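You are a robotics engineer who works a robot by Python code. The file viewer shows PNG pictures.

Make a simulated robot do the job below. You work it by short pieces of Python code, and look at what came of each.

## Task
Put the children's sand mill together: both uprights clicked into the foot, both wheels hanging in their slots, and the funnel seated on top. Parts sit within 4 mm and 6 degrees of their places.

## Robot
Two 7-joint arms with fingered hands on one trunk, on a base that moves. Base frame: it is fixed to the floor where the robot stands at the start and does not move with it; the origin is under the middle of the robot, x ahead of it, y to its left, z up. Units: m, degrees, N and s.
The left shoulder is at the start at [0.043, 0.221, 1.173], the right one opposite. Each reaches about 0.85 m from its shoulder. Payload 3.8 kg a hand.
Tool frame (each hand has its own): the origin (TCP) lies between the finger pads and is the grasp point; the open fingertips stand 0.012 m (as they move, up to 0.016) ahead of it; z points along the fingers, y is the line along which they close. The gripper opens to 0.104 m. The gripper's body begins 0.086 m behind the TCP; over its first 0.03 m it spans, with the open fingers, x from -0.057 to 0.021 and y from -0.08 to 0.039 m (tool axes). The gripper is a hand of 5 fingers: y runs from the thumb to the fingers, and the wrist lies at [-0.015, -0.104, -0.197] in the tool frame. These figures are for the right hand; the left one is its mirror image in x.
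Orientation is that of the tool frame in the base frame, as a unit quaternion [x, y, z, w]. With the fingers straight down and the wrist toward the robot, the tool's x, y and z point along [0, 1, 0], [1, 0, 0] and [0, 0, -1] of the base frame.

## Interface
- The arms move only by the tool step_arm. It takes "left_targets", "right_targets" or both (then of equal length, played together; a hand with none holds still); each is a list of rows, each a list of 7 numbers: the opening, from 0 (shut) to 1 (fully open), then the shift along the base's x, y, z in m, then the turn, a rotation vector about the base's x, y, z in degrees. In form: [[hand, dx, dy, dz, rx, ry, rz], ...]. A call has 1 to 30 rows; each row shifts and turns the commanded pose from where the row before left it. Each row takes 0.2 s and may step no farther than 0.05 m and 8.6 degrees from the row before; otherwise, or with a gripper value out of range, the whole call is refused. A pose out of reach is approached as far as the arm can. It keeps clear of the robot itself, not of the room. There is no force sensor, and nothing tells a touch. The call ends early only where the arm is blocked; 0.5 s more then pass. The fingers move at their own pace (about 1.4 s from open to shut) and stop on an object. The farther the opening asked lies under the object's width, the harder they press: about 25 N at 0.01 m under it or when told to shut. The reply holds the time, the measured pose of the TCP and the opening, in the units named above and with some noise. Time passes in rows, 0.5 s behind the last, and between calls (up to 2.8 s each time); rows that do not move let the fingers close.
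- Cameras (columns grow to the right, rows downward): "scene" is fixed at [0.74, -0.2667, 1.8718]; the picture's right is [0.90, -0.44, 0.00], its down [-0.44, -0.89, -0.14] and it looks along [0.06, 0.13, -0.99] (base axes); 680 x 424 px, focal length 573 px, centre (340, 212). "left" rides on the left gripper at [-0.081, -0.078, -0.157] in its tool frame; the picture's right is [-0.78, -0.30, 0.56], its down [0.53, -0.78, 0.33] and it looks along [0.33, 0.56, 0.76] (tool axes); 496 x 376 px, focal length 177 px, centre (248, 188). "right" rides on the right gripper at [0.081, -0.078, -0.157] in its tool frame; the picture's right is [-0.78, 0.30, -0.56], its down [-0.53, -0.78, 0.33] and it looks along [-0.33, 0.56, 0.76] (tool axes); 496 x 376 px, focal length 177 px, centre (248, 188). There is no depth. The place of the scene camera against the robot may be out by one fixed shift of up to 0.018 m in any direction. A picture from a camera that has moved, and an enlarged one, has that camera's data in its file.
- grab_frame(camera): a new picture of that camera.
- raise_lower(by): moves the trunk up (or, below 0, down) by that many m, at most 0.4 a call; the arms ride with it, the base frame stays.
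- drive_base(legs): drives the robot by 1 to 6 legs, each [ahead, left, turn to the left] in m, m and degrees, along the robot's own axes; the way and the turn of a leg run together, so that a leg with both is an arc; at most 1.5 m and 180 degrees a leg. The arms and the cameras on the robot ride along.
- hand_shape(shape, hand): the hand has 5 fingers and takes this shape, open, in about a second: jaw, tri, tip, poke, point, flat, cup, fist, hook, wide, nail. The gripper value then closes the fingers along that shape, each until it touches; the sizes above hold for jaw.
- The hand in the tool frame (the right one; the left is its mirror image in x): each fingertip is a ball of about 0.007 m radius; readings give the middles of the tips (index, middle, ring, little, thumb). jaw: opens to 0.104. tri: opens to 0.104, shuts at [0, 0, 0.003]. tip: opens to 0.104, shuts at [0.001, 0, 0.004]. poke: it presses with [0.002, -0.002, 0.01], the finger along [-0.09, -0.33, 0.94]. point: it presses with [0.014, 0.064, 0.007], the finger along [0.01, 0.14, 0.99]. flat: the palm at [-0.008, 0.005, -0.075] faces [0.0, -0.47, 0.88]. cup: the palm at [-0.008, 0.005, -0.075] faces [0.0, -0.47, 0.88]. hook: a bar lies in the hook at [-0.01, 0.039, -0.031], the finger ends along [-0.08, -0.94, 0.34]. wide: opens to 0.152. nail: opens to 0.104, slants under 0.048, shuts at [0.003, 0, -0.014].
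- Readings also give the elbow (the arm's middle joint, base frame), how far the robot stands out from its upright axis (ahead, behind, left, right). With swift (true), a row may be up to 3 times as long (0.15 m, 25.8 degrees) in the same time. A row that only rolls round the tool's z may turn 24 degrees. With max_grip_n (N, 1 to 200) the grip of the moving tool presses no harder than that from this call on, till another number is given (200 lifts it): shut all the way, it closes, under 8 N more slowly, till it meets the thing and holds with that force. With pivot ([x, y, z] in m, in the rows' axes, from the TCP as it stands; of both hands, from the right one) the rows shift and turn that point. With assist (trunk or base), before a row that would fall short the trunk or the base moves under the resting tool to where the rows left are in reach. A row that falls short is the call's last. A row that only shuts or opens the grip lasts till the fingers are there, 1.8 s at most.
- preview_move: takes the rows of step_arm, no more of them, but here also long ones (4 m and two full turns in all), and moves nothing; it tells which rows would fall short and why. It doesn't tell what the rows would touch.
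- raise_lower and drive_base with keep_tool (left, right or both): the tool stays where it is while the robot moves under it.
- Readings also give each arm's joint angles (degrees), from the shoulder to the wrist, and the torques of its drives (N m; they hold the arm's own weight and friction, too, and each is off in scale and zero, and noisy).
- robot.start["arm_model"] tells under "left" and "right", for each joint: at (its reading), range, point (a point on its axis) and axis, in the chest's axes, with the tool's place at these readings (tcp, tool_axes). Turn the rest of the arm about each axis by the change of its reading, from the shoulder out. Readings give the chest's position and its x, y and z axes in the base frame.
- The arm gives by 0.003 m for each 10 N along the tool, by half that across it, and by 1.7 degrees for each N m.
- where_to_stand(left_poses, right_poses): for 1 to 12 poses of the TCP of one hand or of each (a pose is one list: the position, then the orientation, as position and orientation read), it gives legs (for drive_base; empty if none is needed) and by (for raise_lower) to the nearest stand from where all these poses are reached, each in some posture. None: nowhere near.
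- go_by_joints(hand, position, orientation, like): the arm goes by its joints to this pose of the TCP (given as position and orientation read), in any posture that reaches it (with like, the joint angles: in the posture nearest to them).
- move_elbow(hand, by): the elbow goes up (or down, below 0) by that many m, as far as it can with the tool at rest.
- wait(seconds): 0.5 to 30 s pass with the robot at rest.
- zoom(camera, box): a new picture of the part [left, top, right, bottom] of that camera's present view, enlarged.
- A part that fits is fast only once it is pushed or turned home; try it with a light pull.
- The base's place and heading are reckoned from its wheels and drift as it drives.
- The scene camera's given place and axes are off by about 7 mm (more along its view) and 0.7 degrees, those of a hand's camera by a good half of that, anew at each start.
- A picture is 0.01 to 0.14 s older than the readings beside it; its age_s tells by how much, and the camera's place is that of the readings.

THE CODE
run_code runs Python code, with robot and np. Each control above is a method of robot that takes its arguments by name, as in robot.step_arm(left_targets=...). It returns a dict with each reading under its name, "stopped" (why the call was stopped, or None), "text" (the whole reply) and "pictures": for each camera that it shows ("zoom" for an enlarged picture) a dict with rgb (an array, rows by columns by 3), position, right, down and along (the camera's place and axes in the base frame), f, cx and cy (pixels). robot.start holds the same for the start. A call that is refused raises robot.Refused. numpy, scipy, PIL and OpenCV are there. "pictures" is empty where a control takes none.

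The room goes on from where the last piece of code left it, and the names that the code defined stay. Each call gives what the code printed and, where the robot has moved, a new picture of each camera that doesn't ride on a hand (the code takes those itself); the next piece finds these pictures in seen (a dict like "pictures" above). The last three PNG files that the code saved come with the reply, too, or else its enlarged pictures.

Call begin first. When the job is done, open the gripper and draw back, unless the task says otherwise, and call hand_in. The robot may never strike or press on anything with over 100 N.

Request:
begin()

```text
The code runs in /workdir/runs/start0.
time_s: 0.0
left_position: [0.4707, 0.0345, 0.9915]
left_orientation: [0.707, 0.707, -0.001, 0.0]
left_gripper_width: 0.104
left_shape: jaw
left_fingertips: [[-0.0055, 0.0578, 0.0028], [0.0111, 0.0591, 0.0041], [0.0273, 0.0603, 0.0005], [0.0433, 0.0574, -0.019], [0.0002, -0.0586, 0.0019]]
left_joint angles: [40.6, 3.4, -33.2, 119.1, 1.3, -114.8, 34.0]
left_joint torques: [13.19, -1.97, 3.78, 5.68, -0.4, 0.7, 0.09]
left_elbow: [0.2262, 0.2236, 0.9451]
right_position: [0.4105, -0.3508, 1.0193]
right_orientation: [0.708, 0.706, 0.0, 0.0]
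right_gripper_width: 0.1036
right_shape: jaw
right_fingertips: [[0.0061, 0.058, 0.0029], [-0.0108, 0.0594, 0.0038], [-0.0279, 0.0591, -0.0002], [-0.0428, 0.0567, -0.0186], [-0.0008, -0.0595, 0.0014]]
right_joint angles: [28.4, 122.7, -25.9, 132.7, 88.4, -38.1, 40.1]
right_joint torques: [4.63, 8.21, 5.93, -3.38, -0.34, 0.65, 0.02]
right_elbow: [0.0136, -0.4768, 1.3212]
trunk travel left (down, up): [-0.249, 0.207]
robot x, y, heading: [0.0005, -0.0006, 0.1]
stands out: [0.547, 0.349, 0.352, 0.551]
chest position: [0.0038, 0.0005, 1.1782]
chest axes: [[0.9935, 0.0, -0.1136], [0.0, 1.0, 0.0001], [0.1136, -0.0001, 0.9935]]
at 0 s; pictures: scene
```

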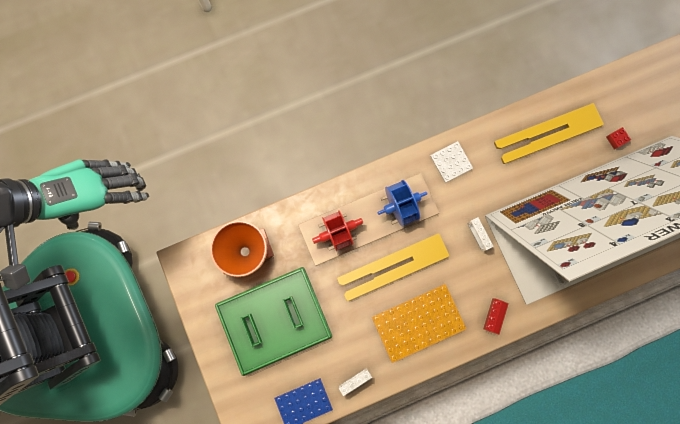

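```python
import numpy as np
from PIL import Image
def save(p,name):
    Image.fromarray(p['rgb']).save(name)
print({k:(v if k not in('pictures','text') else None) for k,v in robot.start.items()})
s=robot.start['pictures']['scene']
print({k:v for k,v in s.items() if k!='rgb'})
for i,b in enumerate([[200,200,360,390],[290,160,460,310],[480,80,640,190]]):
    r=robot.zoom(camera='scene',box=b)
    print({k:v for k,v in r['pictures']['zoom'].items() if k!='rgb'}, r['pictures']['zoom']['rgb'].shape)
    save(r['pictures']['zoom'],f'z{i}.png')
```

```text
{'stopped': None, 'text': None, 'time_s': 0.0, 'left_position': [0.4707, 0.0345, 0.9915], 'left_orientation': [0.707, 0.707, -0.001, 0.0], 'left_gripper_width': 0.104, 'left_shape': 'jaw', 'left_fingertips': [[-0.0055, 0.0578, 0.0028], [0.0111, 0.0591, 0.0041], [0.0273, 0.0603, 0.0005], [0.0433, 0.0574, -0.019], [0.0002, -0.0586, 0.0019]], 'left_joint angles': [40.6, 3.4, -33.2, 119.1, 1.3, -114.8, 34.0], 'left_joint torques': [13.19, -1.97, 3.78, 5.68, -0.4, 0.7, 0.09], 'left_elbow': [0.2262, 0.2236, 0.9451], 'right_position': [0.4105, -0.3508, 1.0193], 'right_orientation': [0.708, 0.706, 0.0, 0.0], 'right_gripper_width': 0.1036, 'right_shape': 'jaw', 'right_fingertips': [[0.0061, 0.058, 0.0029], [-0.0108, 0.0594, 0.0038], [-0.0279, 0.0591, -0.0002], [-0.0428, 0.0567, -0.0186], [-0.0008, -0.0595, 0.0014]], 'right_joint angles': [28.4, 122.7, -25.9, 132.7, 88.4, -38.1, 40.1], 'right_joint torques': [4.63, 8.21, 5.93, -3.38, -0.34, 0.65, 0.02], 'right_elbow': [0.0136, -0.4768, 1.3212], 'trunk travel left (down, up)': [-0.249, 0.207], 'robot x, y, heading': [0.0005, -0.0006, 0.1], 'stands out': [0.547, 0.349, 0.352, 0.551], 'chest position': [0.0038, 0.0005, 1.1782], 'chest axes': [[0.9935, 0.0, -0.1136], [0.0, 1.0, 0.0001],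 [0.1136, -0.0001, 0.9935]], 'pictures': None, 'arm_model': {'left': {'at': [40.57, 3.39, -33.25, 119.07, 1.33, -114.8, 33.95], 'range': [[-66.0, 170.0], [-23.0, 147.0], [-147.0, 147.0], [2.0, 144.0], [-164.0, 164.0], [-115.0, 115.0], [-172.0, 172.0]], 'point': [[0.0398, 0.1522, 0.0002], [0.0398, 0.2212, 0.0002], [0.0967, 0.2264, -0.0662], [0.2488, 0.2223, -0.2058], [0.3021, 0.1627, -0.1316], [0.3596, 0.0496, 0.0518], [0.3975, 0.0497, 0.0119]], 'axis': [[0.0, -1.0, 0.0001], [0.7595, 0.0001, 0.6505], [-0.6494, -0.059, 0.7582], [-0.3843, -0.8349, -0.3941], [-0.258, 0.507, -0.8224], [-0.4048, -0.8296, -0.3845], [-0.6881, -0.0005, 0.7256]], 'slides': [False, False, False, False, False, False, False], 'tcp': [0.4857, 0.0347, -0.1324], 'tool_axes': [[-0.0005, 1.0, 0.0002], [0.9936, 0.0005, 0.1129], [0.1129, 0.0002, -0.9936]]}, 'right': {'at': [28.38, 122.68, -25.91, 132.74, 88.4, -38.1, 40.13], 'range': [[-66.0, 170.0], [-23.0, 147.0], [-147.0, 147.0], [2.0, 144.0], [-164.0, 164.0], [-115.0, 115.0], [-172.0, 172.0]], 'point': [[0.0398, -0.152, 0.0003], [0.0398, -0.221, 0.0003], [0.0173, -0.2947, 0.0419], [-0.0066, -0.4737, 0.1421], [0.0999, -0.455, 0.1287], [0.2971, -0.3663, 0.0739], [0.3349, -0.3663, 0.034]], 'axis': [[0.0, -1.0, 0.0001], [-0.8797, 0.0, -0.4755], [-0.2568, -0.8417, 0.4751], [0.0244, 0.4858, 0.8738], [0.8839, 0.3979, -0.2458], [0.4675, -0.7644, 0.4439], [0.6886, 0.0, -0.7252]], 'slides': [False, False, False, False, False, False, False], 'tcp': [0.4232, -0.3513, -0.1103], 'tool_axes': [[-0.0002, 1.0, -0.0001], [0.9935, 0.0002, 0.1135], [0.1135, -0.0001, -0.9935]]}}}
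{'position': array([ 0.74  , -0.2667,  1.8718]), 'right': array([ 0.8972, -0.4416,  0.    ]), 'down': array([-0.437 , -0.8877, -0.1449]), 'along': array([ 0.064 ,  0.13  , -0.9895]), 'f': 573.4, 'cx': 340.0, 'cy': 212.0, 'age_s': 0.12}
{'position': array([ 0.74  , -0.2667,  1.8718]), 'right': array([ 0.8972, -0.4416,  0.    ]), 'down': array([-0.437 , -0.8877, -0.1449]), 'along': array([ 0.064 ,  0.13  , -0.9895]), 'f': 1279.7, 'cx': 473.9, 'cy': 26.8, 'age_s': 0.12} (424, 680, 3)
{'position': array([ 0.74  , -0.2667,  1.8718]), 'right': array([ 0.8972, -0.4416,  0.    ]), 'down': array([-0.437 , -0.8877, -0.1449]), 'along': array([ 0.064 ,  0.13  , -0.9895]), 'f': 1620.9, 'cx': 241.1, 'cy': 147.0, 'age_s': 0.12} (424, 680, 3)
{'position': array([ 0.74  , -0.2667,  1.8718]), 'right': array([ 0.8972, -0.4416,  0.    ]), 'down': array([-0.437 , -0.8877, -0.1449]), 'along': array([ 0.064 ,  0.13  , -0.9895]), 'f': 2210.4, 'cx': -508.0, 'cy': 508.8, 'age_s': 0.12} (424, 680, 3)
at 0 s; pictures: z0.png, z1.png, z2.png
```

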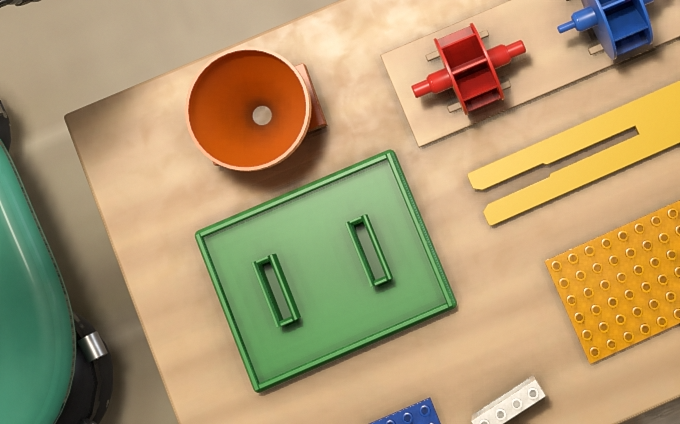

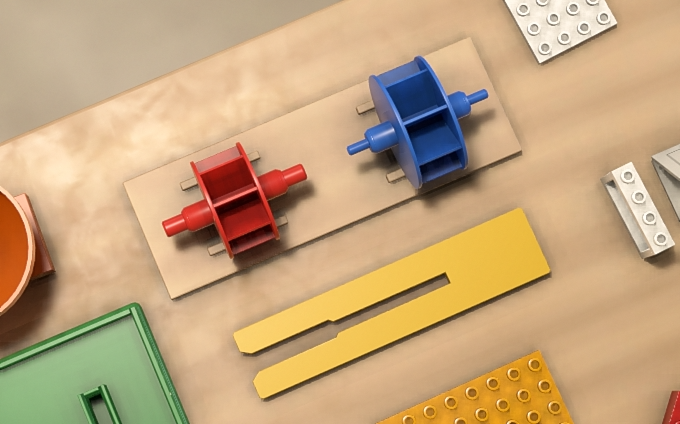

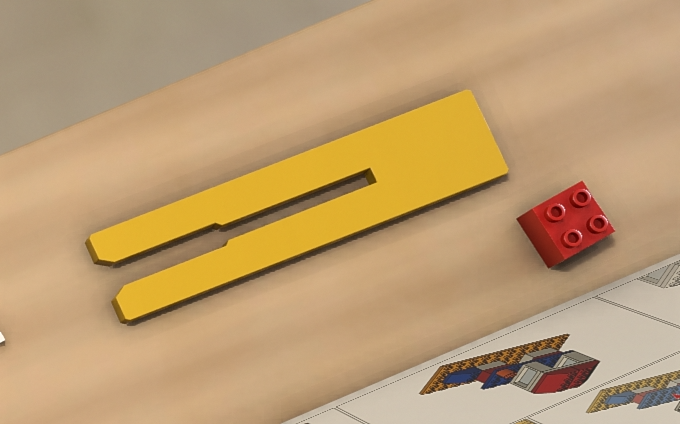

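```python
L=robot.grab_frame(camera='left')['pictures']['left']; R=robot.grab_frame(camera='right')['pictures']['right']
def up(p,name,k=2):
    im=Image.fromarray(p['rgb']); im.resize((im.width*k,im.height*k),Image.LANCZOS).save(name)
up(L,'l.png');up(R,'r.png')
for p in (L,R): print({k:v for k,v in p.items() if k!='rgb'})
up(robot.grab_frame(camera='scene')['pictures']['scene'],'s.png')
```

```text
{'position': array([ 0.3936, -0.0476,  1.1466]), 'right': array([-0.295 , -0.7766, -0.5567]), 'down': array([-0.7777,  0.5336, -0.3324]), 'along': array([ 0.5551,  0.3348, -0.7614]), 'f': 177.3, 'cx': 248.0, 'cy': 188.0, 'age_s': 0.127}
{'position': array([ 0.332 , -0.27  ,  1.1769]), 'right': array([ 0.2953, -0.7765,  0.5566]), 'down': array([-0.7771, -0.5341, -0.3328]), 'along': array([ 0.5557, -0.3342, -0.7612]), 'f': 177.3, 'cx': 248.0, 'cy': 188.0, 'age_s': 0.129}
at 0 s; pictures: l.png, r.png, s.png
```

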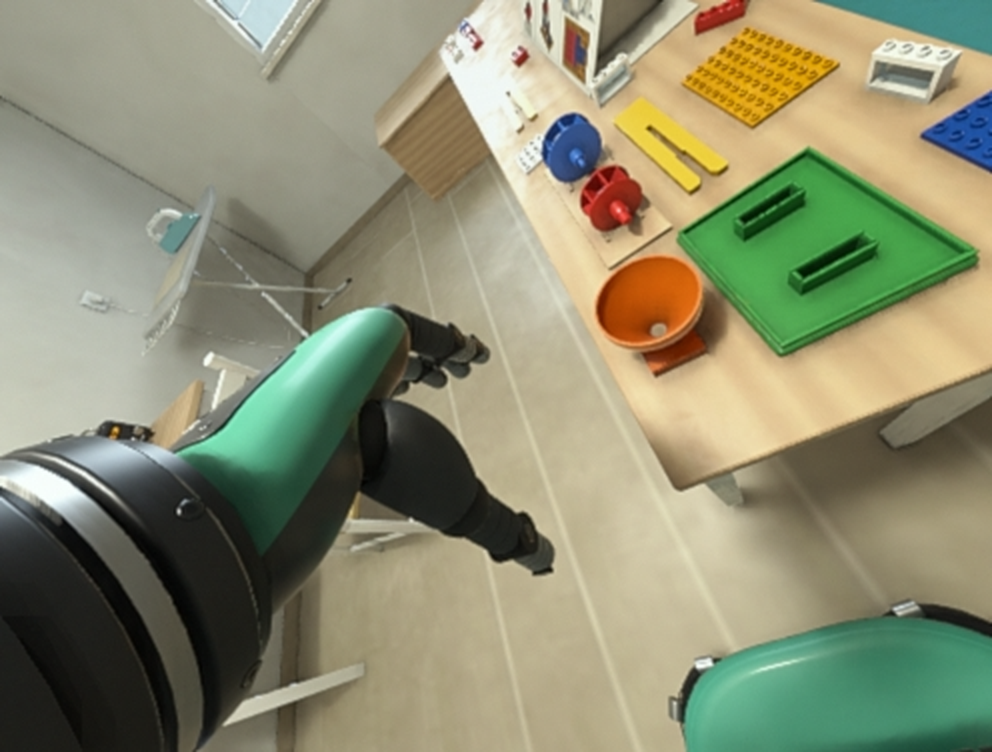

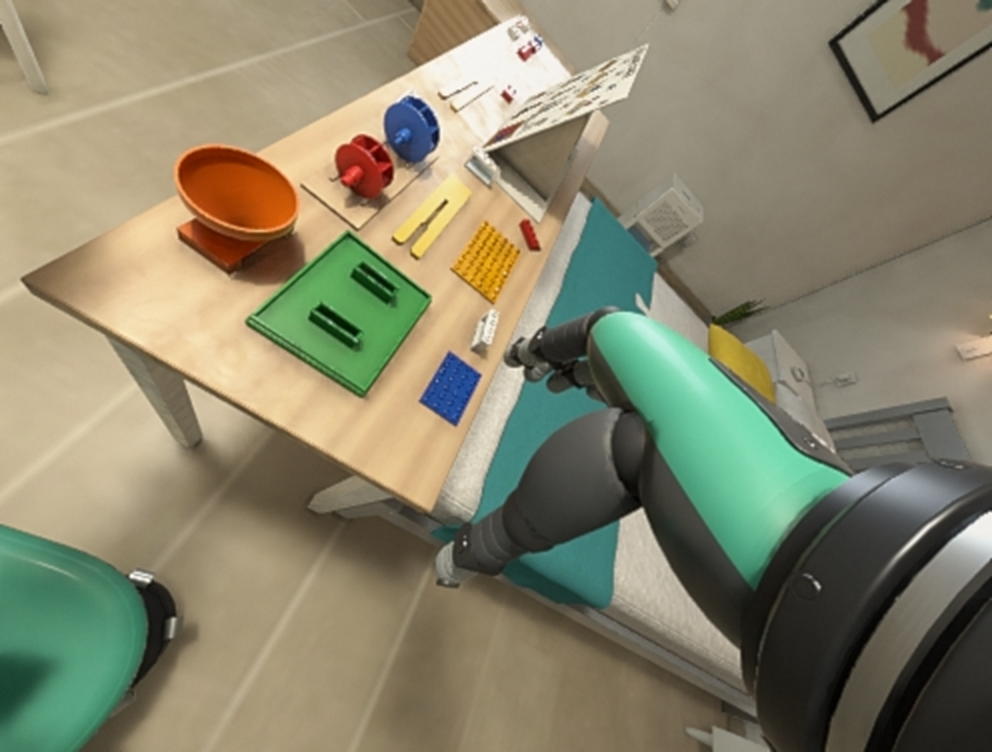

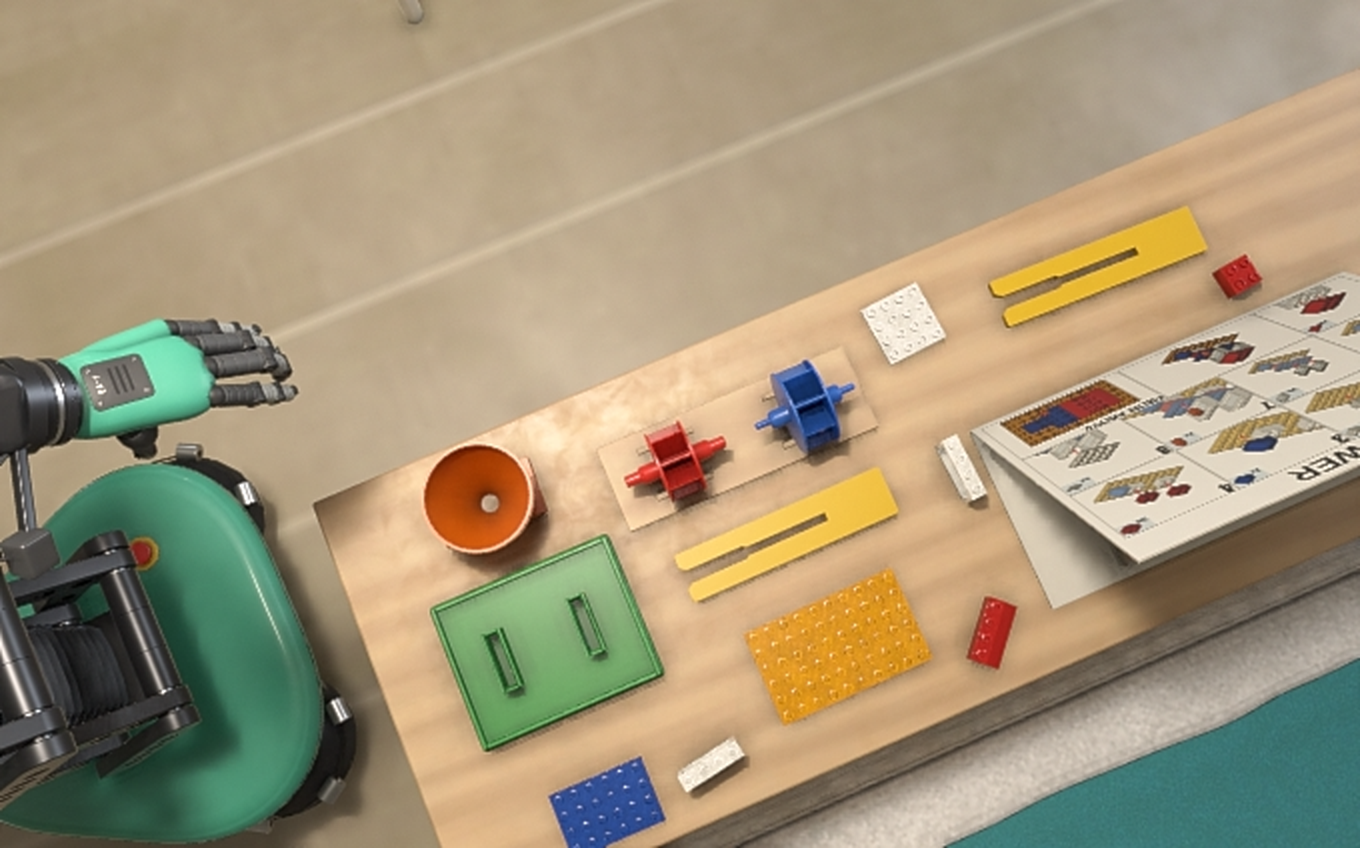

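```python
S=robot.start['pictures']['scene']
def ray(p,u,v):
    d=p['along']+p['right']*(u-p['cx'])/p['f']+p['down']*(v-p['cy'])/p['f']
    return np.array(p['position'],float), d/np.linalg.norm(d)
def proj(p,X):
    d=np.asarray(X,float)-p['position']
    z=d@p['along']
    return np.stack([p['cx']+p['f']*(d@p['right'])/z, p['cy']+p['f']*(d@p['down'])/z],-1)
def tri(obs):
    A=np.zeros((3,3));b=np.zeros(3)
    for p,u,v in obs:
        o,d=ray(p,u,v); M=np.eye(3)-np.outer(d,d); A+=M;b+=M@o
    X=np.linalg.solve(A,b)
    return X,[np.round(proj(p,X)-[u,v],1).tolist() for p,u,v in obs]
def onz(p,u,v,z):
    o,d=ray(p,u,v); return o+d*(z-o[2])/d[2]
np.set_printoptions(precision=4,suppress=True,linewidth=150)
pts={'A':[(432,608),(784,353),(247,321)],'B':[(607,535),(678,239),(349,231)],'C':[(664,674),(808,149),(432,295)],'D':[(485,751),(979,257),(363,395)],'T':[(314,504),(679,489),(22,281)]}
for k,(s,l,r) in pts.items():
    print(k,tri([(S,s[0]/2,s[1]/2),(L,l[0]/2,l[1]/2),(R,r[0]/2,r[1]/2)]), tri([(L,l[0]/2,l[1]/2),(R,r[0]/2,r[1]/2)]))
for i,(c,b) in enumerate([('left',[260,40,400,200]),('right',[70,30,250,180]),('left',[330,60,496,190])]):
    r=robot.zoom(camera=c,box=b)
    save(r['pictures']['zoom'],f'z{i}.png')
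```

```text
A (array([ 0.5167, -0.1628,  0.7441]), [[-2.6, -5.2], [2.2, -0.8], [3.9, 2.1]]) (array([ 0.5138, -0.1567,  0.7523]), [[0.2, 0.4], [0.3, -0.3]])
B (array([ 0.7022, -0.173 ,  0.7481]), [[-2.0, -6.3], [2.5, -3.0], [0.9, 2.7]]) (array([ 0.7047, -0.1664,  0.7467]), [[-0.6, -1.4], [-0.9, 0.9]])
C (array([ 0.6959, -0.3167,  0.7518]), [[-1.2, -7.1], [3.1, -2.5], [1.6, 2.4]]) (array([ 0.6943, -0.3083,  0.7557]), [[-0.3, -0.7], [-0.4, 0.4]])
D (array([ 0.5097, -0.3093,  0.7422]), [[-0.6, -5.6], [3.9, 0.0], [2.8, 1.5]]) (array([ 0.5086, -0.3014,  0.7492]), [[0.6, 1.1], [0.5, -0.6]])
T (array([ 0.4487, -0.0167,  0.739 ]), [[-4.8, -4.9], [2.7, -1.4], [7.4, 2.1]]) (array([ 0.4464, -0.0109,  0.7433]), [[0.3, 0.7], [1.0, -0.4]])
at 0 s; pictures: z0.png, z1.png, z2.png
```

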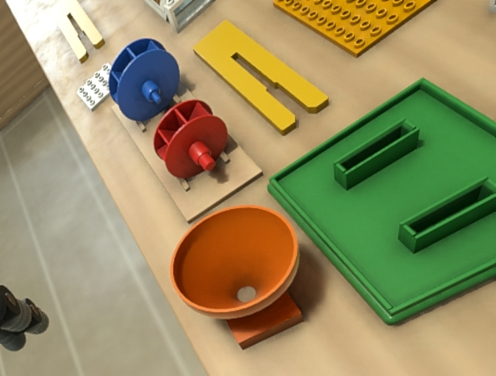

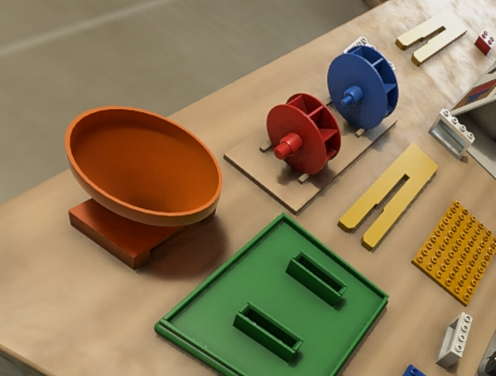

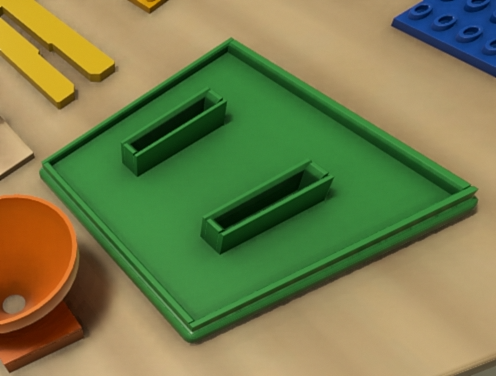

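```python
from scipy.spatial.transform import Rotation as Ro
print('leg scene',onz(S,205,10,0))
for nm,(u,v) in {'leg1':(362,672),'frame':(415,522),'iron1':(350,283),'iron2':(320,308),'tableleg':(735,503),'bedleg':(890,445)}.items():
    print(nm,onz(L,u/2,v/2,0))
for nm,(u,v) in {'T':(314,504),'edge':(1360,70),'edge2':(442,848),'far':(700,845),'far2':(1360,540),'U1a':(676,563),'U1b':(695,601),'U1c':(878,467),'U1d':(898,513),'U2a':(990,288),'U2b':(1008,327),'U2c':(1188,207),'U2d':(1208,250)}.items():
    print(nm,onz(S,u/2,v/2,0.745))
for nm,(u,v) in {'w1':(190,443),'w2':(250,490),'w3':(345,715),'w4':(335,800),'f':(330,620)}.items():
    print(nm,onz(S,u/2,v/2,0.12))
r=robot.preview_move(left_targets=[[1,0,0.2,0.15,0,0,0],[1,0,0,0,0,-45,0],[1,0,0,0,0,0,45]])
print(r['text'])
```

```text
leg scene [0.7534 0.8237 0.    ]
leg1 [0.4177 1.4383 0.    ]
frame [0.8431 1.0407 0.    ]
iron1 [2.6623 1.2783 0.    ]
iron2 [2.7085 1.6339 0.    ]
tableleg [ 0.4646 -0.0453  0.    ]
bedleg [ 0.4539 -0.3843  0.    ]
T [ 0.455  -0.0311  0.745 ]
edge [ 1.6117 -0.0971  0.745 ]
edge2 [ 0.4335 -0.3818  0.745 ]
far [ 0.6527 -0.4867  0.745 ]
far2 [ 1.3592 -0.5154  0.745 ]
U1a [ 0.7488 -0.2399  0.745 ]
U1b [ 0.7492 -0.2809  0.745 ]
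U1c [ 0.9694 -0.2435  0.745 ]
U1d [ 0.9659 -0.2924  0.745 ]
U2a [ 1.1553 -0.1324  0.745 ]
U2b [ 1.1523 -0.1759  0.745 ]
U2c [ 1.3773 -0.1468  0.745 ]
U2d [ 1.3728 -0.1952  0.745 ]
w1 [0.1632 0.2702 0.12  ]
w2 [0.2176 0.1625 0.12  ]
w3 [ 0.2126 -0.2091  0.12  ]
w4 [ 0.1501 -0.3143  0.12  ]
f [ 0.2486 -0.0714  0.12  ]
left hand would fall short: row 2, 3 (row 2: joint 4 at its end (1 is at the shoulder); short by 0.001 m and 14.0 degrees; another posture of the arm reaches the last pose; with assist the robot looks for a place from which the rows are in reach)
left fingertips at the last pose, as now bent (base frame): [[0.505, 0.261, 1.18], [0.494, 0.274, 1.18], [0.481, 0.284, 1.183], [0.459, 0.284, 1.194], [0.442, 0.206, 1.098]]
at 0 s; pictures: scene
```

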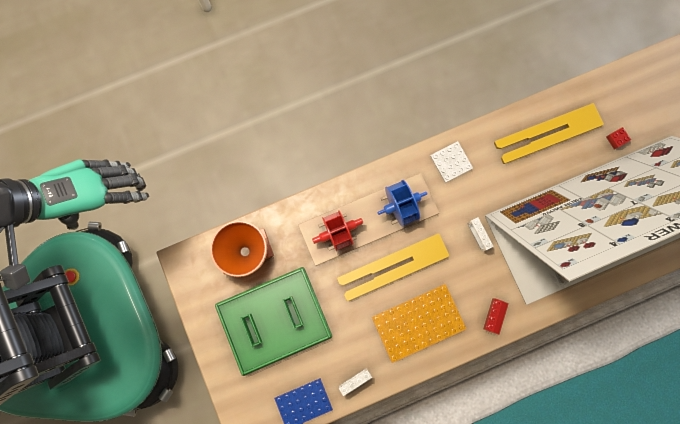

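```python
st={'r':robot.start}
def upd(r):
    if 'left_position' in r: st['r']=r
    if r.get('stopped'): print('STOPPED:',r['stopped'])
    return r
def pose(h):
    r=st['r']; return np.array(r[h+'_position']),Ro.from_quat(r[h+'_orientation'])
grip={'left':1.0,'right':1.0}
def mkrows(h,p=None,Rt=None,g=None,step=0.04,ang=7.5,nmin=1):
    p0,R0=pose(h)
    dp=np.zeros(3) if p is None else np.asarray(p,float)-p0
    rv=np.zeros(3) if Rt is None else (Rt*R0.inv()).as_rotvec(degrees=True)
    n=int(max(nmin,np.ceil(np.linalg.norm(dp)/step),np.ceil(np.linalg.norm(rv)/ang)))
    gg=grip[h] if g is None else g
    return [[float(gg)]+(dp/n).tolist()+(rv/n).tolist() for i in range(n)]
def play(h,rows,**kw):
    r=None
    for i in range(0,len(rows),30):
        r=upd(robot.step_arm(**{h+'_targets':rows[i:i+30]},**kw))
        grip[h]=rows[min(i+29,len(rows)-1)][0]
        if r.get('stopped'): break
    return r
def goto(h,p=None,Rt=None,g=None,step=0.04,ang=7.5,nmin=1,show=True,**kw):
    r=play(h,mkrows(h,p,Rt,g,step,ang,nmin),**kw)
    if show:
        p1,R1=pose(h)
        print(h,'at',p1,'err',None if p is None else np.round((p1-p)*1000,1),None if Rt is None else np.round((R1*Rt.inv()).as_rotvec(degrees=True),1),'w',r[h+'_gripper_width'],'q',r[h+'_joint angles'])
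    return r
def rel(h,d,rv=(0,0,0),g=None,n=1,**kw):
    gg=grip[h] if g is None else g
    return play(h,[[float(gg)]+(np.array(d,float)/n).tolist()+(np.array(rv,float)/n).tolist()]*n,**kw)
def frame(y,z):
    y=np.array(y,float);z=np.array(z,float);z/=np.linalg.norm(z);y=y-z*(y@z);y/=np.linalg.norm(y)
    return Ro.from_matrix(np.stack([np.cross(y,z),y,z],1))
def rot(ax,a): return Ro.from_euler(ax,a,degrees=True)
def grab(c):
    r=robot.grab_frame(camera=c); upd(r); return r['pictures'][c]
def zoom(c,b):
    r=robot.zoom(camera=c,box=[float(x) for x in b]); return r['pictures']['zoom']
p,R0=pose('left')
r=goto('left',[0.45,0.3,1.1],rot('z',45)*R0)
print(r['text'])
up(grab('left'),'l1.png')
r=goto('left',[0.45,0.45,1.2],rot('z',30)*rot('y',-45)*R0)
L2=grab('left');up(L2,'l2.png')
```

```text
left at [0.4506 0.3006 1.0996] err [ 0.6  0.6 -0.4] [-0.2 -0.1  0.1] w 0.104 q [88.4, 66.6, -57.6, 123.7, 61.1, -115.4, 86.6]
time_s: 2.3
left_position: [0.4506, 0.3006, 1.0996]
left_orientation: [0.382, 0.924, -0.002, 0.002]
left_gripper_width: 0.104
left_shape: jaw
left_fingertips: [[-0.0055, 0.0578, 0.0028], [0.0111, 0.0591, 0.0041], [0.0273, 0.0603, 0.0005], [0.0433, 0.0574, -0.019], [0.0002, -0.0586, 0.0019]]
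left_joint angles: [88.4, 66.6, -57.6, 123.7, 61.1, -115.4, 86.6]
left_joint torques: [11.53, 2.0, 7.93, 0.04, -0.67, 0.03, 0.08]
left_elbow: [0.1843, 0.4805, 1.1677]
right_position: [0.4108, -0.3504, 1.0195]
right_orientation: [0.708, 0.706, 0.0, 0.0]
right_gripper_width: 0.1036
right_shape: jaw
right_fingertips: [[0.0061, 0.058, 0.0029], [-0.0108, 0.0594, 0.0038], [-0.0279, 0.0591, -0.0002], [-0.0428, 0.0567, -0.0186], [-0.0008, -0.0595, 0.0014]]
right_joint angles: [28.8, 123.0, -25.9, 132.8, 89.0, -38.2, 39.8]
right_joint torques: [4.12, 7.63, 6.02, -3.61, -0.41, 0.61, 0.05]
right_elbow: [0.0152, -0.4724, 1.319]
left joints allow a turn about the tool's z of: [240.0, -100.0]
trunk travel left (down, up): [-0.249, 0.207]
robot x, y, heading: [0.0005, -0.0006, 0.1]
stands out: [0.507, 0.349, 0.554, 0.55]
chest position: [0.0038, 0.0005, 1.1745]
chest axes: [[0.9933, -0.0001, -0.1159], [0.0001, 1.0, -0.0003], [0.1159, 0.0003, 0.9933]]
left at [0.4495 0.4486 1.1996] err [-0.5 -1.4 -0.4] [ 0.2  0.3 -0.2] w 0.104 q [85.5, 110.2, -59.1, 140.1, 32.5, -64.8, 74.6]
at 4 s; pictures: scene, l1.png, l2.png
```

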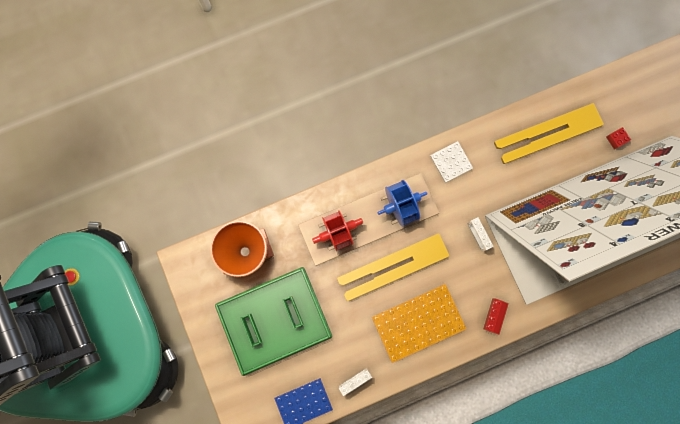

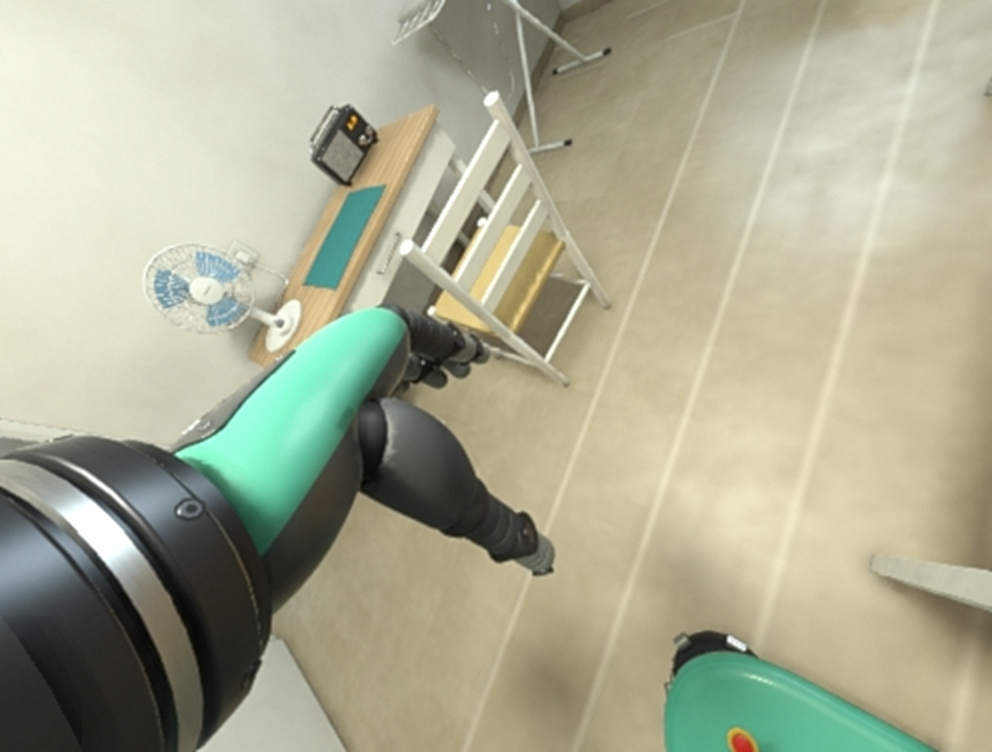

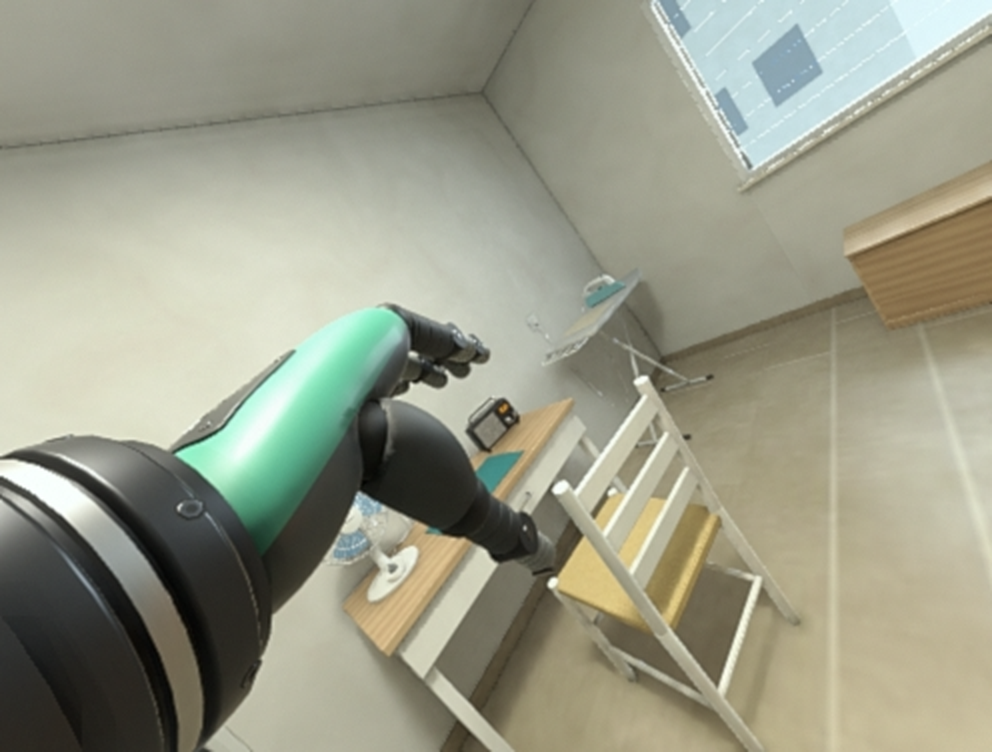

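```python
def handcam(h,p,Rt):
    m=-1 if h=='right' else 1
    pos=np.array([-0.081*m,-0.078,-0.157])
    if h=='left':
        Rl=Ro.from_quat(robot.start['left_orientation']);C=L
    else:
        Rl=Ro.from_quat(robot.start['right_orientation']);C=R
    T=Rt*Rl.inv()
    return dict(position=p+Rt.apply(pos),right=T.apply(C['right']),down=T.apply(C['down']),along=T.apply(C['along']),f=177.3,cx=248,cy=188)
L1=handcam('left',np.array([0.4506,0.3006,1.0996]),Ro.from_quat([0.382,0.924,-0.002,0.002]))
print(onz(L1,567/2,383/2,0),onz(L1,608/2,306/2,0),onz(L2,797/2,622/2,0))
print(tri([(L1,407/2,247/2),(L2,562/2,488/2)]),tri([(L1,492/2,97/2),(L2,642/2,380/2)]))
print('table leg',onz(L1,873/2,563/2,0),onz(L1,988/2,88/2,0))
import json
am=robot.start['arm_model']
Rpick=frame([0,-1,0],[0,0,-1])
Rins=rot('y',90)*Rpick
def P(p,Rt): return list(map(float,p))+Rt.as_quat().tolist()
for nm,ps in {'U2':[P([1.24,-0.15,0.75],Rpick)],'U1':[P([0.83,-0.25,0.75],Rpick)],'ins':[P([0.56,-0.23,0.89],Rins),P([0.65,-0.23,0.89],Rins),P([0.65,-0.23,0.95],Rins)],'U1+ins':[P([0.83,-0.25,0.75],Rpick),P([0.56,-0.23,0.89],Rins)]}.items():
    r=robot.where_to_stand(left_poses=ps); print(nm,r['text'])
```

```text
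[0.748  0.8623 0.    ] [1.098  0.7971 0.    ] [1.0935 0.7891 0.    ]
(array([0.7413, 0.8138, 0.8997]), [[0.2, 0.2], [-0.1, -0.2]]) (array([1.0865, 0.7451, 0.9008]), [[0.2, 0.2], [-0.1, -0.1]])
table leg [ 0.4793 -0.0351  0.    ] [ 1.834  -0.0945  0.    ]
U2 legs: [[0.9, 0.15, 0.0]]
by: -0.2
U1 legs: [[0.15, -0.15, 0.0], [0.0, 0.0, -30.0]]
by: -0.2
ins legs: [[0.15, -0.15, 0.0], [0.0, 0.0, -30.0]]
by: -0.2
U1+ins legs: [[0.15, -0.15, 0.0], [0.0, 0.0, -30.0]]
by: -0.2
at 4 s; pictures: scene
```

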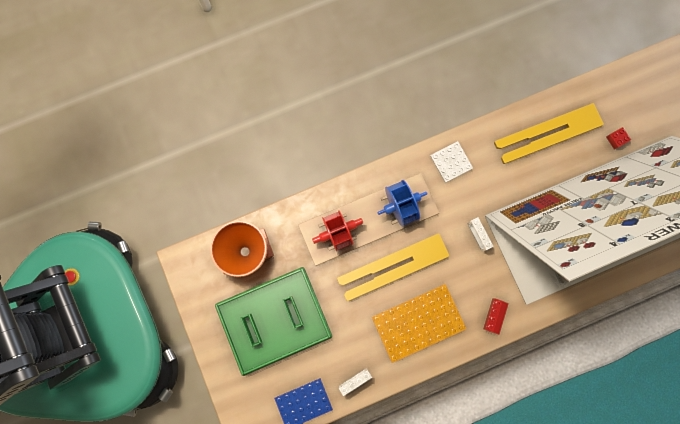

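```python
r=goto('left',[0.42,0.33,1.08],R0)
r=upd(robot.drive_base(legs=[[0.0,0.2,0],[0.15,0.2,0]]));print(r['robot x, y, heading'],r['stands out'])
r=upd(robot.drive_base(legs=[[0,0,-93]]));print(r['text'])
up(grab('left'),'l1.png');up(grab('right'),'r1.png')
```

```text
left at [0.4206 0.3294 1.0796] err [ 0.6 -0.6 -0.4] [ 0.1 -0.2  0.2] w 0.104 q [83.0, 94.7, -56.5, 130.1, 81.5, -74.7, 37.9]
[0.1577, 0.4036, 0.2] [0.495, 0.368, 0.582, 0.552]
time_s: 14.6
left_position: [0.4724, -0.0252, 1.0809]
left_orientation: [1.0, -0.013, 0.001, 0.002]
left_gripper_width: 0.104
left_shape: jaw
left_fingertips: [[-0.0055, 0.0578, 0.0028], [0.0111, 0.0591, 0.0041], [0.0273, 0.0603, 0.0005], [0.0433, 0.0574, -0.019], [0.0002, -0.0586, 0.0019]]
left_joint angles: [83.0, 94.8, -56.5, 130.2, 81.5, -74.7, 37.9]
left_joint torques: [7.93, 3.66, 8.28, -0.66, -0.48, 0.66, 0.11]
left_elbow: [0.6682, 0.3443, 1.1884]
right_position: [-0.2078, 0.0041, 1.0194]
right_orientation: [1.0, -0.015, 0.0, 0.0]
right_gripper_width: 0.1036
right_shape: jaw
right_fingertips: [[0.0061, 0.058, 0.0029], [-0.0108, 0.0594, 0.0038], [-0.0279, 0.0591, -0.0002], [-0.0428, 0.0567, -0.0186], [-0.0008, -0.0595, 0.0014]]
right_joint angles: [28.4, 122.8, -25.9, 132.8, 88.5, -38.0, 40.1]
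right_joint torques: [4.2, 8.2, 6.06, -3.4, -0.34, 0.62, 0.02]
right_elbow: [-0.3165, 0.4066, 1.3201]
trunk travel left (down, up): [-0.249, 0.207]
robot x, y, heading: [0.1535, 0.4035, -91.6]
stands out: [0.496, 0.381, 0.582, 0.551]
chest position: [0.156, 0.4004, 1.1773]
chest axes: [[-0.0295, -0.9931, -0.1136], [0.9996, -0.0297, 0.0002], [-0.0036, -0.1135, 0.9935]]
at 15 s; pictures: scene, l1.png, r1.png
```

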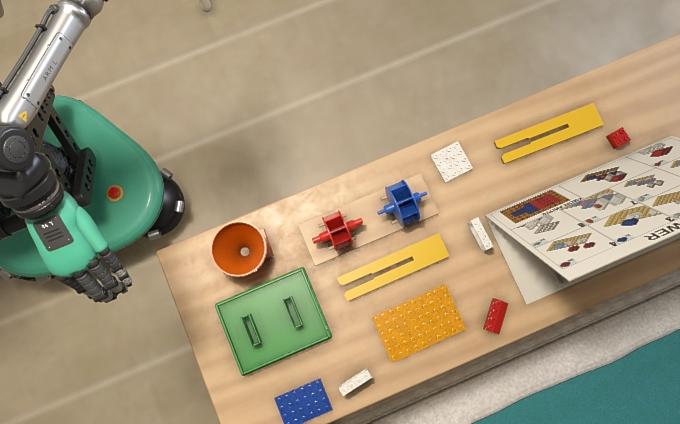

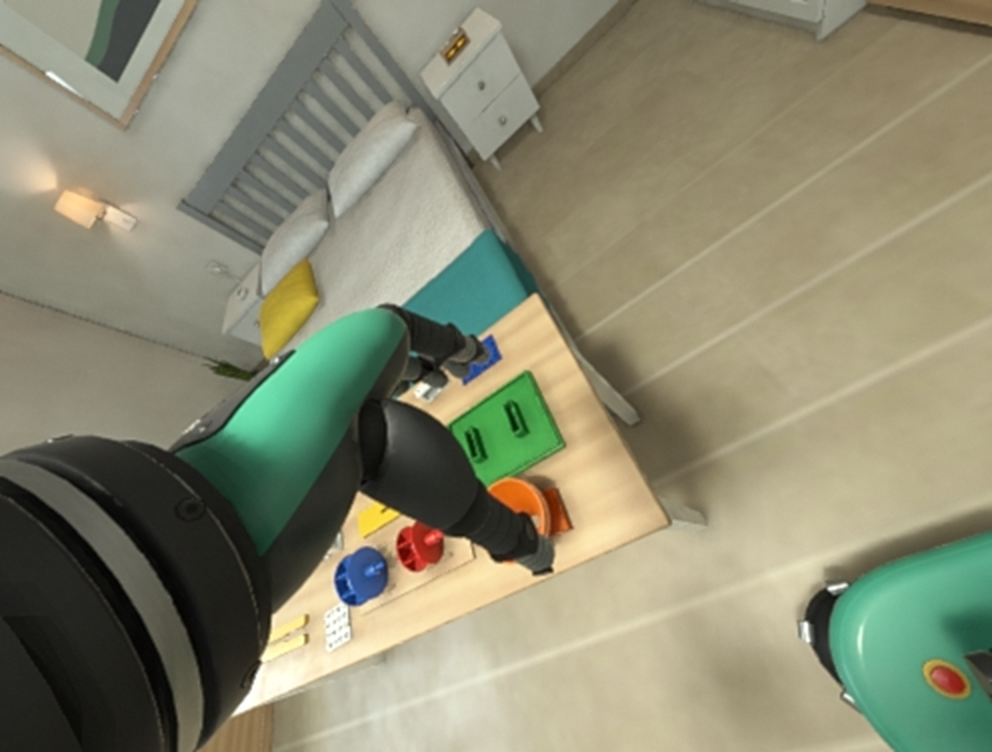

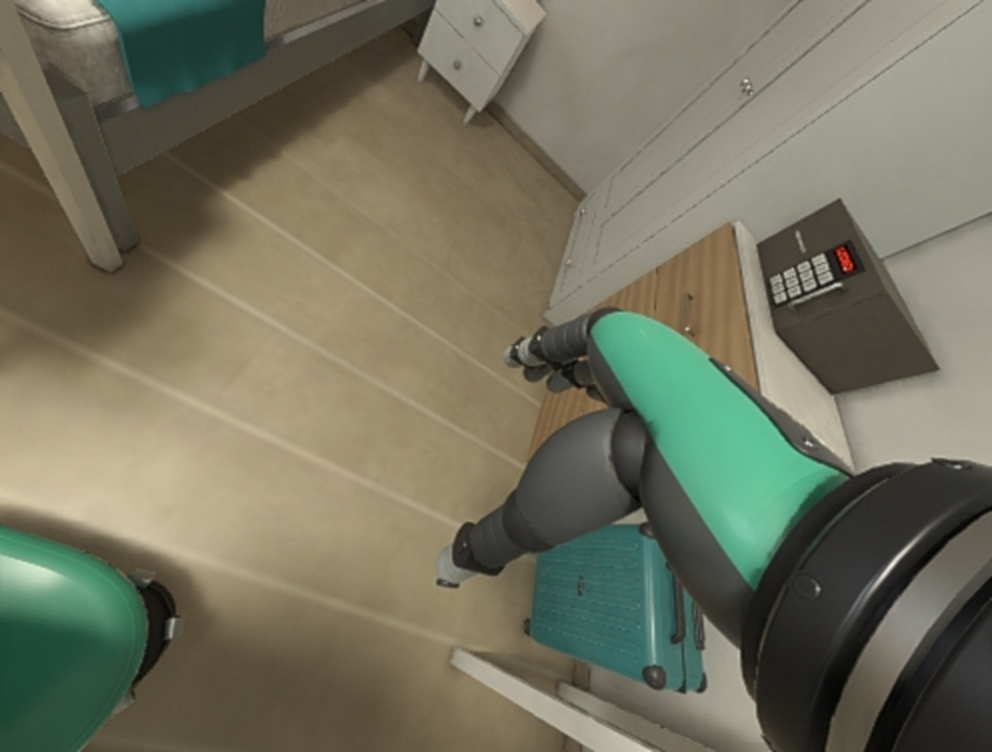

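```python
from scipy.optimize import least_squares
def fk(h,q):
    m=am[h]; Rm=np.eye(3); t=np.zeros(3); pts=[]
    for i in range(7):
        a=np.array(m['axis'][i]);a=a/np.linalg.norm(a);pt=np.array(m['point'][i])
        pts.append(Rm@pt+t)
        Ri=Ro.from_rotvec(a*np.radians(q[i]-m['at'][i])).as_matrix()
        t=Rm@(pt-Ri@pt)+t; Rm=Rm@Ri
    return Rm@np.array(m['tcp'])+t, Rm@np.array(m['tool_axes']).T, np.array(pts)
def chest(x,y,hd,z=1.177,pitch=6.5):
    return np.array([x,y,z]),(rot('z',hd)*rot('y',pitch)).as_matrix()
def chest_now():
    return np.array(st['r']['chest position']),np.array(st['r']['chest axes']).T
c,C=chest_now()
for h in ('left','right'):
    p,Rm,pts=fk(h,st['r'][h+'_joint angles']); print(C@p+c,pose(h)[0],C@pts[3]+c,st['r'][h+'_elbow'])
def ik(h,p,Rt,ch,n=6,seed=0,q0=None):
    c,C=ch; pl=C.T@(np.array(p)-c); Rl=C.T@Rt.as_matrix()
    rg=np.array(am[h]['range']); mid=rg.mean(1); half=(rg[:,1]-rg[:,0])/2
    def f(q):
        pp,Rm,_=fk(h,q)
        return np.r_[(pp-pl)*100,Ro.from_matrix(Rm@Rl.T).as_rotvec()*20,0.1*((q-mid)/half)**3]
    rs=np.random.RandomState(seed);out=[]
    for k in range(n):
        x0=np.clip(q0,rg[:,0]+1,rg[:,1]-1) if (q0 is not None and k==0) else mid+half*rs.uniform(-.7,.7,7)
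        s=least_squares(f,x0,bounds=(rg[:,0],rg[:,1]),max_nfev=60)
        e=np.linalg.norm(s.fun[:6])
        mg=np.min(half-np.abs(s.x-mid))
        out.append((e,mg,s.x,C@fk(h,s.x)[2][3]+c))
    ok=[o for o in out if o[0]<0.1]
    return sorted(ok,key=lambda o:-o[1]) if ok else sorted(out,key=lambda o:o[0])
import time
t0=time.time()
tasks={'U2':([1.24,-0.15,0.75],Rpick),'U1':([0.83,-0.25,0.75],Rpick),'i1':([0.56,-0.23,0.89],Rins),'i2':([0.65,-0.23,0.89],Rins)}
for bx,by,bz in [(0.6,0.29,1.177),(0.72,0.29,1.177),(0.72,0.29,1.1)]:
    for k,(p,Rt) in tasks.items():
        o=ik('left',p,Rt,chest(bx,by,-93,bz),n=4,q0=st['r']['left_joint angles'])[0]
        print(bx,by,bz,k,round(o[0],2),round(o[1]),np.round(o[2]),np.round(o[3],2))
print(time.time()-t0)
```

```text
[ 0.4736 -0.0258  1.0805] [ 0.4724 -0.0252  1.0809] [0.6687 0.3417 1.1889] [0.6682, 0.3443, 1.1884]
[-0.2069  0.0032  1.0199] [-0.2078  0.0041  1.0194] [-0.3175  0.4051  1.3196] [-0.3165, 0.4066, 1.3201]
0.6 0.29 1.177 U2 0.0 58 [ -2.  61.  11.  60.  88. -46. -41.] [1.08 0.22 1.03]
0.6 0.29 1.177 U1 0.0 44 [ 44.  56. -62. 100.  29. -52.  56.] [1.04 0.11 1.03]
0.6 0.29 1.177 i1 0.0 52 [ 45.  43. -73.  92.  51.  18.  90.] [0.99 0.08 0.99]
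0.6 0.29 1.177 i2 0.0 51 [ 49.  55. -79.  93.  43.  27. 105.] [1.03 0.09 1.03]
0.72 0.29 1.177 U2 0.0 54 [ 16.  92. -51.  90.  89. -12.   4.] [1.23 0.2  1.16]
0.72 0.29 1.177 U1 0.0 47 [ 46.  39. -64.  97.  20. -65.  62.] [1.09 0.07 0.99]
0.72 0.29 1.177 i1 0.0 45 [ 40.  22. -65.  83.  59.   9.  70.] [1.01 0.07 0.94]
0.72 0.29 1.177 i2 0.0 54 [ 43.  38. -71.  90.  54.  15.  85.] [1.09 0.07 0.98]
0.72 0.29 1.1 U2 0.0 46 [ 39. 101. -66.  98.  94. -19.   3.] [1.23 0.23 1.13]
0.72 0.29 1.1 U1 0.0 38 [ 61.  45. -72. 106.  31. -71.  66.] [1.12 0.04 0.97]
0.72 0.29 1.1 i1 0.0 41 [ 32.  18. -47.  95.  47. -10.  74.] [1.   0.1  0.85]
0.72 0.29 1.1 i2 0.0 42 [ 39.  39. -57. 102.  66.   1.  71.] [1.1  0.09 0.9 ]
5.160540342330933
at 15 s; pictures: none, as the robot has not moved
```

```python
r=upd(robot.drive_base(legs=[[0.075,0.05,-1.0],[0,0.45,0]]));print(r['text'])
up(grab('left'),'l1.png');up(grab('right'),'r1.png')
```

```text
time_s: 18.7
left_position: [0.9857, -0.1243, 1.0814]
left_orientation: [1.0, -0.016, 0.001, 0.002]
left_gripper_width: 0.104
left_shape: jaw
left_fingertips: [[-0.0055, 0.0578, 0.0028], [0.0111, 0.0591, 0.0041], [0.0273, 0.0603, 0.0005], [0.0433, 0.0574, -0.019], [0.0002, -0.0586, 0.0019]]
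left_joint angles: [83.0, 94.8, -56.5, 130.2, 81.5, -74.6, 37.9]
left_joint torques: [7.73, 2.84, 8.01, -0.56, -0.56, 0.6, 0.09]
left_elbow: [1.1839, 0.2393, 1.1923]
right_position: [0.3059, -0.0918, 1.0186]
right_orientation: [1.0, -0.017, 0.001, -0.001]
right_gripper_width: 0.1036
right_shape: jaw
right_fingertips: [[0.0061, 0.058, 0.0029], [-0.0108, 0.0594, 0.0038], [-0.0279, 0.0591, -0.0002], [-0.0428, 0.0567, -0.0186], [-0.0008, -0.0595, 0.0014]]
right_joint angles: [28.3, 122.8, -25.9, 132.7, 88.4, -38.1, 40.1]
right_joint torques: [5.04, 7.89, 5.75, -3.5, -0.25, 0.74, -0.03]
right_elbow: [0.1974, 0.3131, 1.3206]
trunk travel left (down, up): [-0.249, 0.207]
robot x, y, heading: [0.6691, 0.3056, -92.1]
stands out: [0.496, 0.346, 0.581, 0.552]
chest position: [0.6703, 0.3034, 1.1768]
chest axes: [[-0.0348, -0.9929, -0.1135], [0.9994, -0.0351, 0.0011], [-0.005, -0.1134, 0.9935]]
at 19 s; pictures: scene, l1.png, r1.png
```

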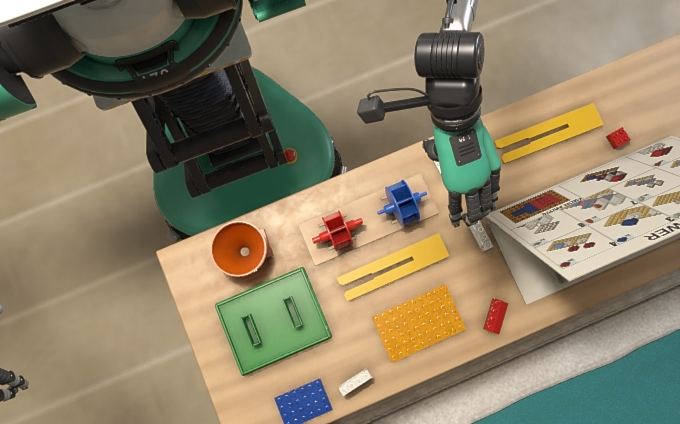

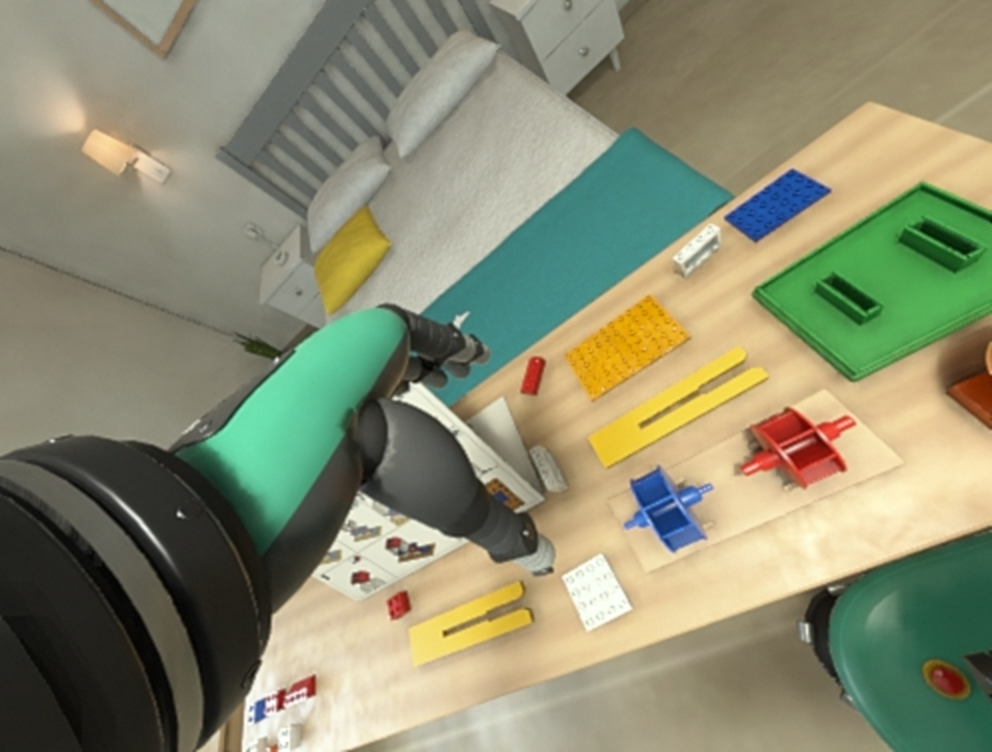

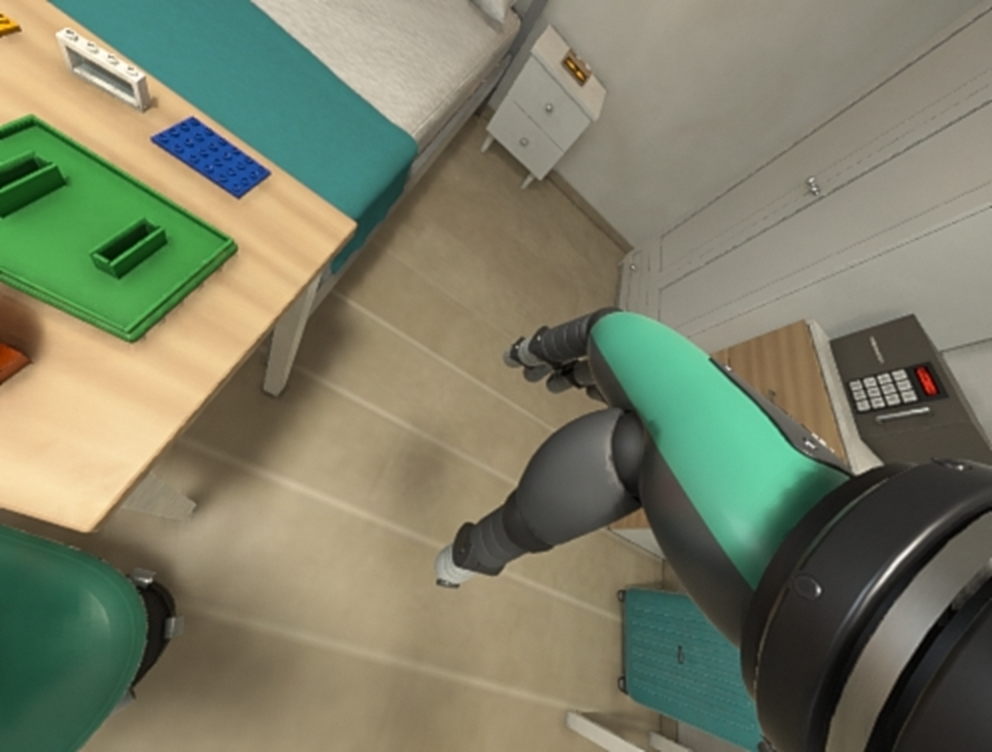

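```python
t0=time.time()
for i in range(4):
    r=robot.zoom(camera='left',box=[248,94,372,188]); z=r['pictures']['zoom']
    print({k:v for k,v in z.items() if k!='rgb'},z['rgb'].shape,r.get('time_s'),r.get('left_position'))
print(time.time()-t0); print(r['text'])
for i in range(4):
    r=robot.grab_frame(camera='left'); z=r['pictures']['left']
    print(z['position'],z['along'],r.get('time_s'),r.get('left_position'),r.get('left_orientation'))
print(time.time()-t0)
```

```text
{'position': array([ 0.9072, -0.0431,  1.237 ]), 'right': array([-0.7662,  0.3177, -0.5587]), 'down': array([ 0.5588,  0.7586, -0.335 ]), 'along': array([ 0.3174, -0.5689, -0.7587]), 'f': 709.4, 'cx': 0.0, 'cy': 376.0, 'age_s': 0.107} (376, 496, 3) None None
{'position': array([ 0.9072, -0.0431,  1.237 ]), 'right': array([-0.7662,  0.3177, -0.5587]), 'down': array([ 0.5588,  0.7586, -0.335 ]), 'along': array([ 0.3174, -0.5689, -0.7587]), 'f': 709.4, 'cx': 0.0, 'cy': 376.0, 'age_s': 0.107} (376, 496, 3) None None
{'position': array([ 0.9072, -0.0431,  1.237 ]), 'right': array([-0.7662,  0.3177, -0.5587]), 'down': array([ 0.5588,  0.7586, -0.335 ]), 'along': array([ 0.3174, -0.5689, -0.7587]), 'f': 709.4, 'cx': 0.0, 'cy': 376.0, 'age_s': 0.107} (376, 496, 3) None None
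{'position': array([ 0.9072, -0.0431,  1.237 ]), 'right': array([-0.7662,  0.3177, -0.5587]), 'down': array([ 0.5588,  0.7586, -0.335 ]), 'along': array([ 0.3174, -0.5689, -0.7587]), 'f': 709.4, 'cx': 0.0, 'cy': 376.0, 'age_s': 0.107} (376, 496, 3) None None
1.4725532531738281
4.00 times; it has an f, cx and cy of its own
[ 0.9072 -0.0431  1.237 ] [ 0.3174 -0.5689 -0.7587] None None None
[ 0.9072 -0.0431  1.237 ] [ 0.3174 -0.5689 -0.7587] None None None
[ 0.9072 -0.0431  1.237 ] [ 0.3174 -0.5689 -0.7587] None None None
[ 0.9072 -0.0431  1.237 ] [ 0.3174 -0.5689 -0.7587] None None None
3.0375401973724365
at 19 s; pictures: 034_zoom.png, 035_zoom.png, 036_zoom.png
```

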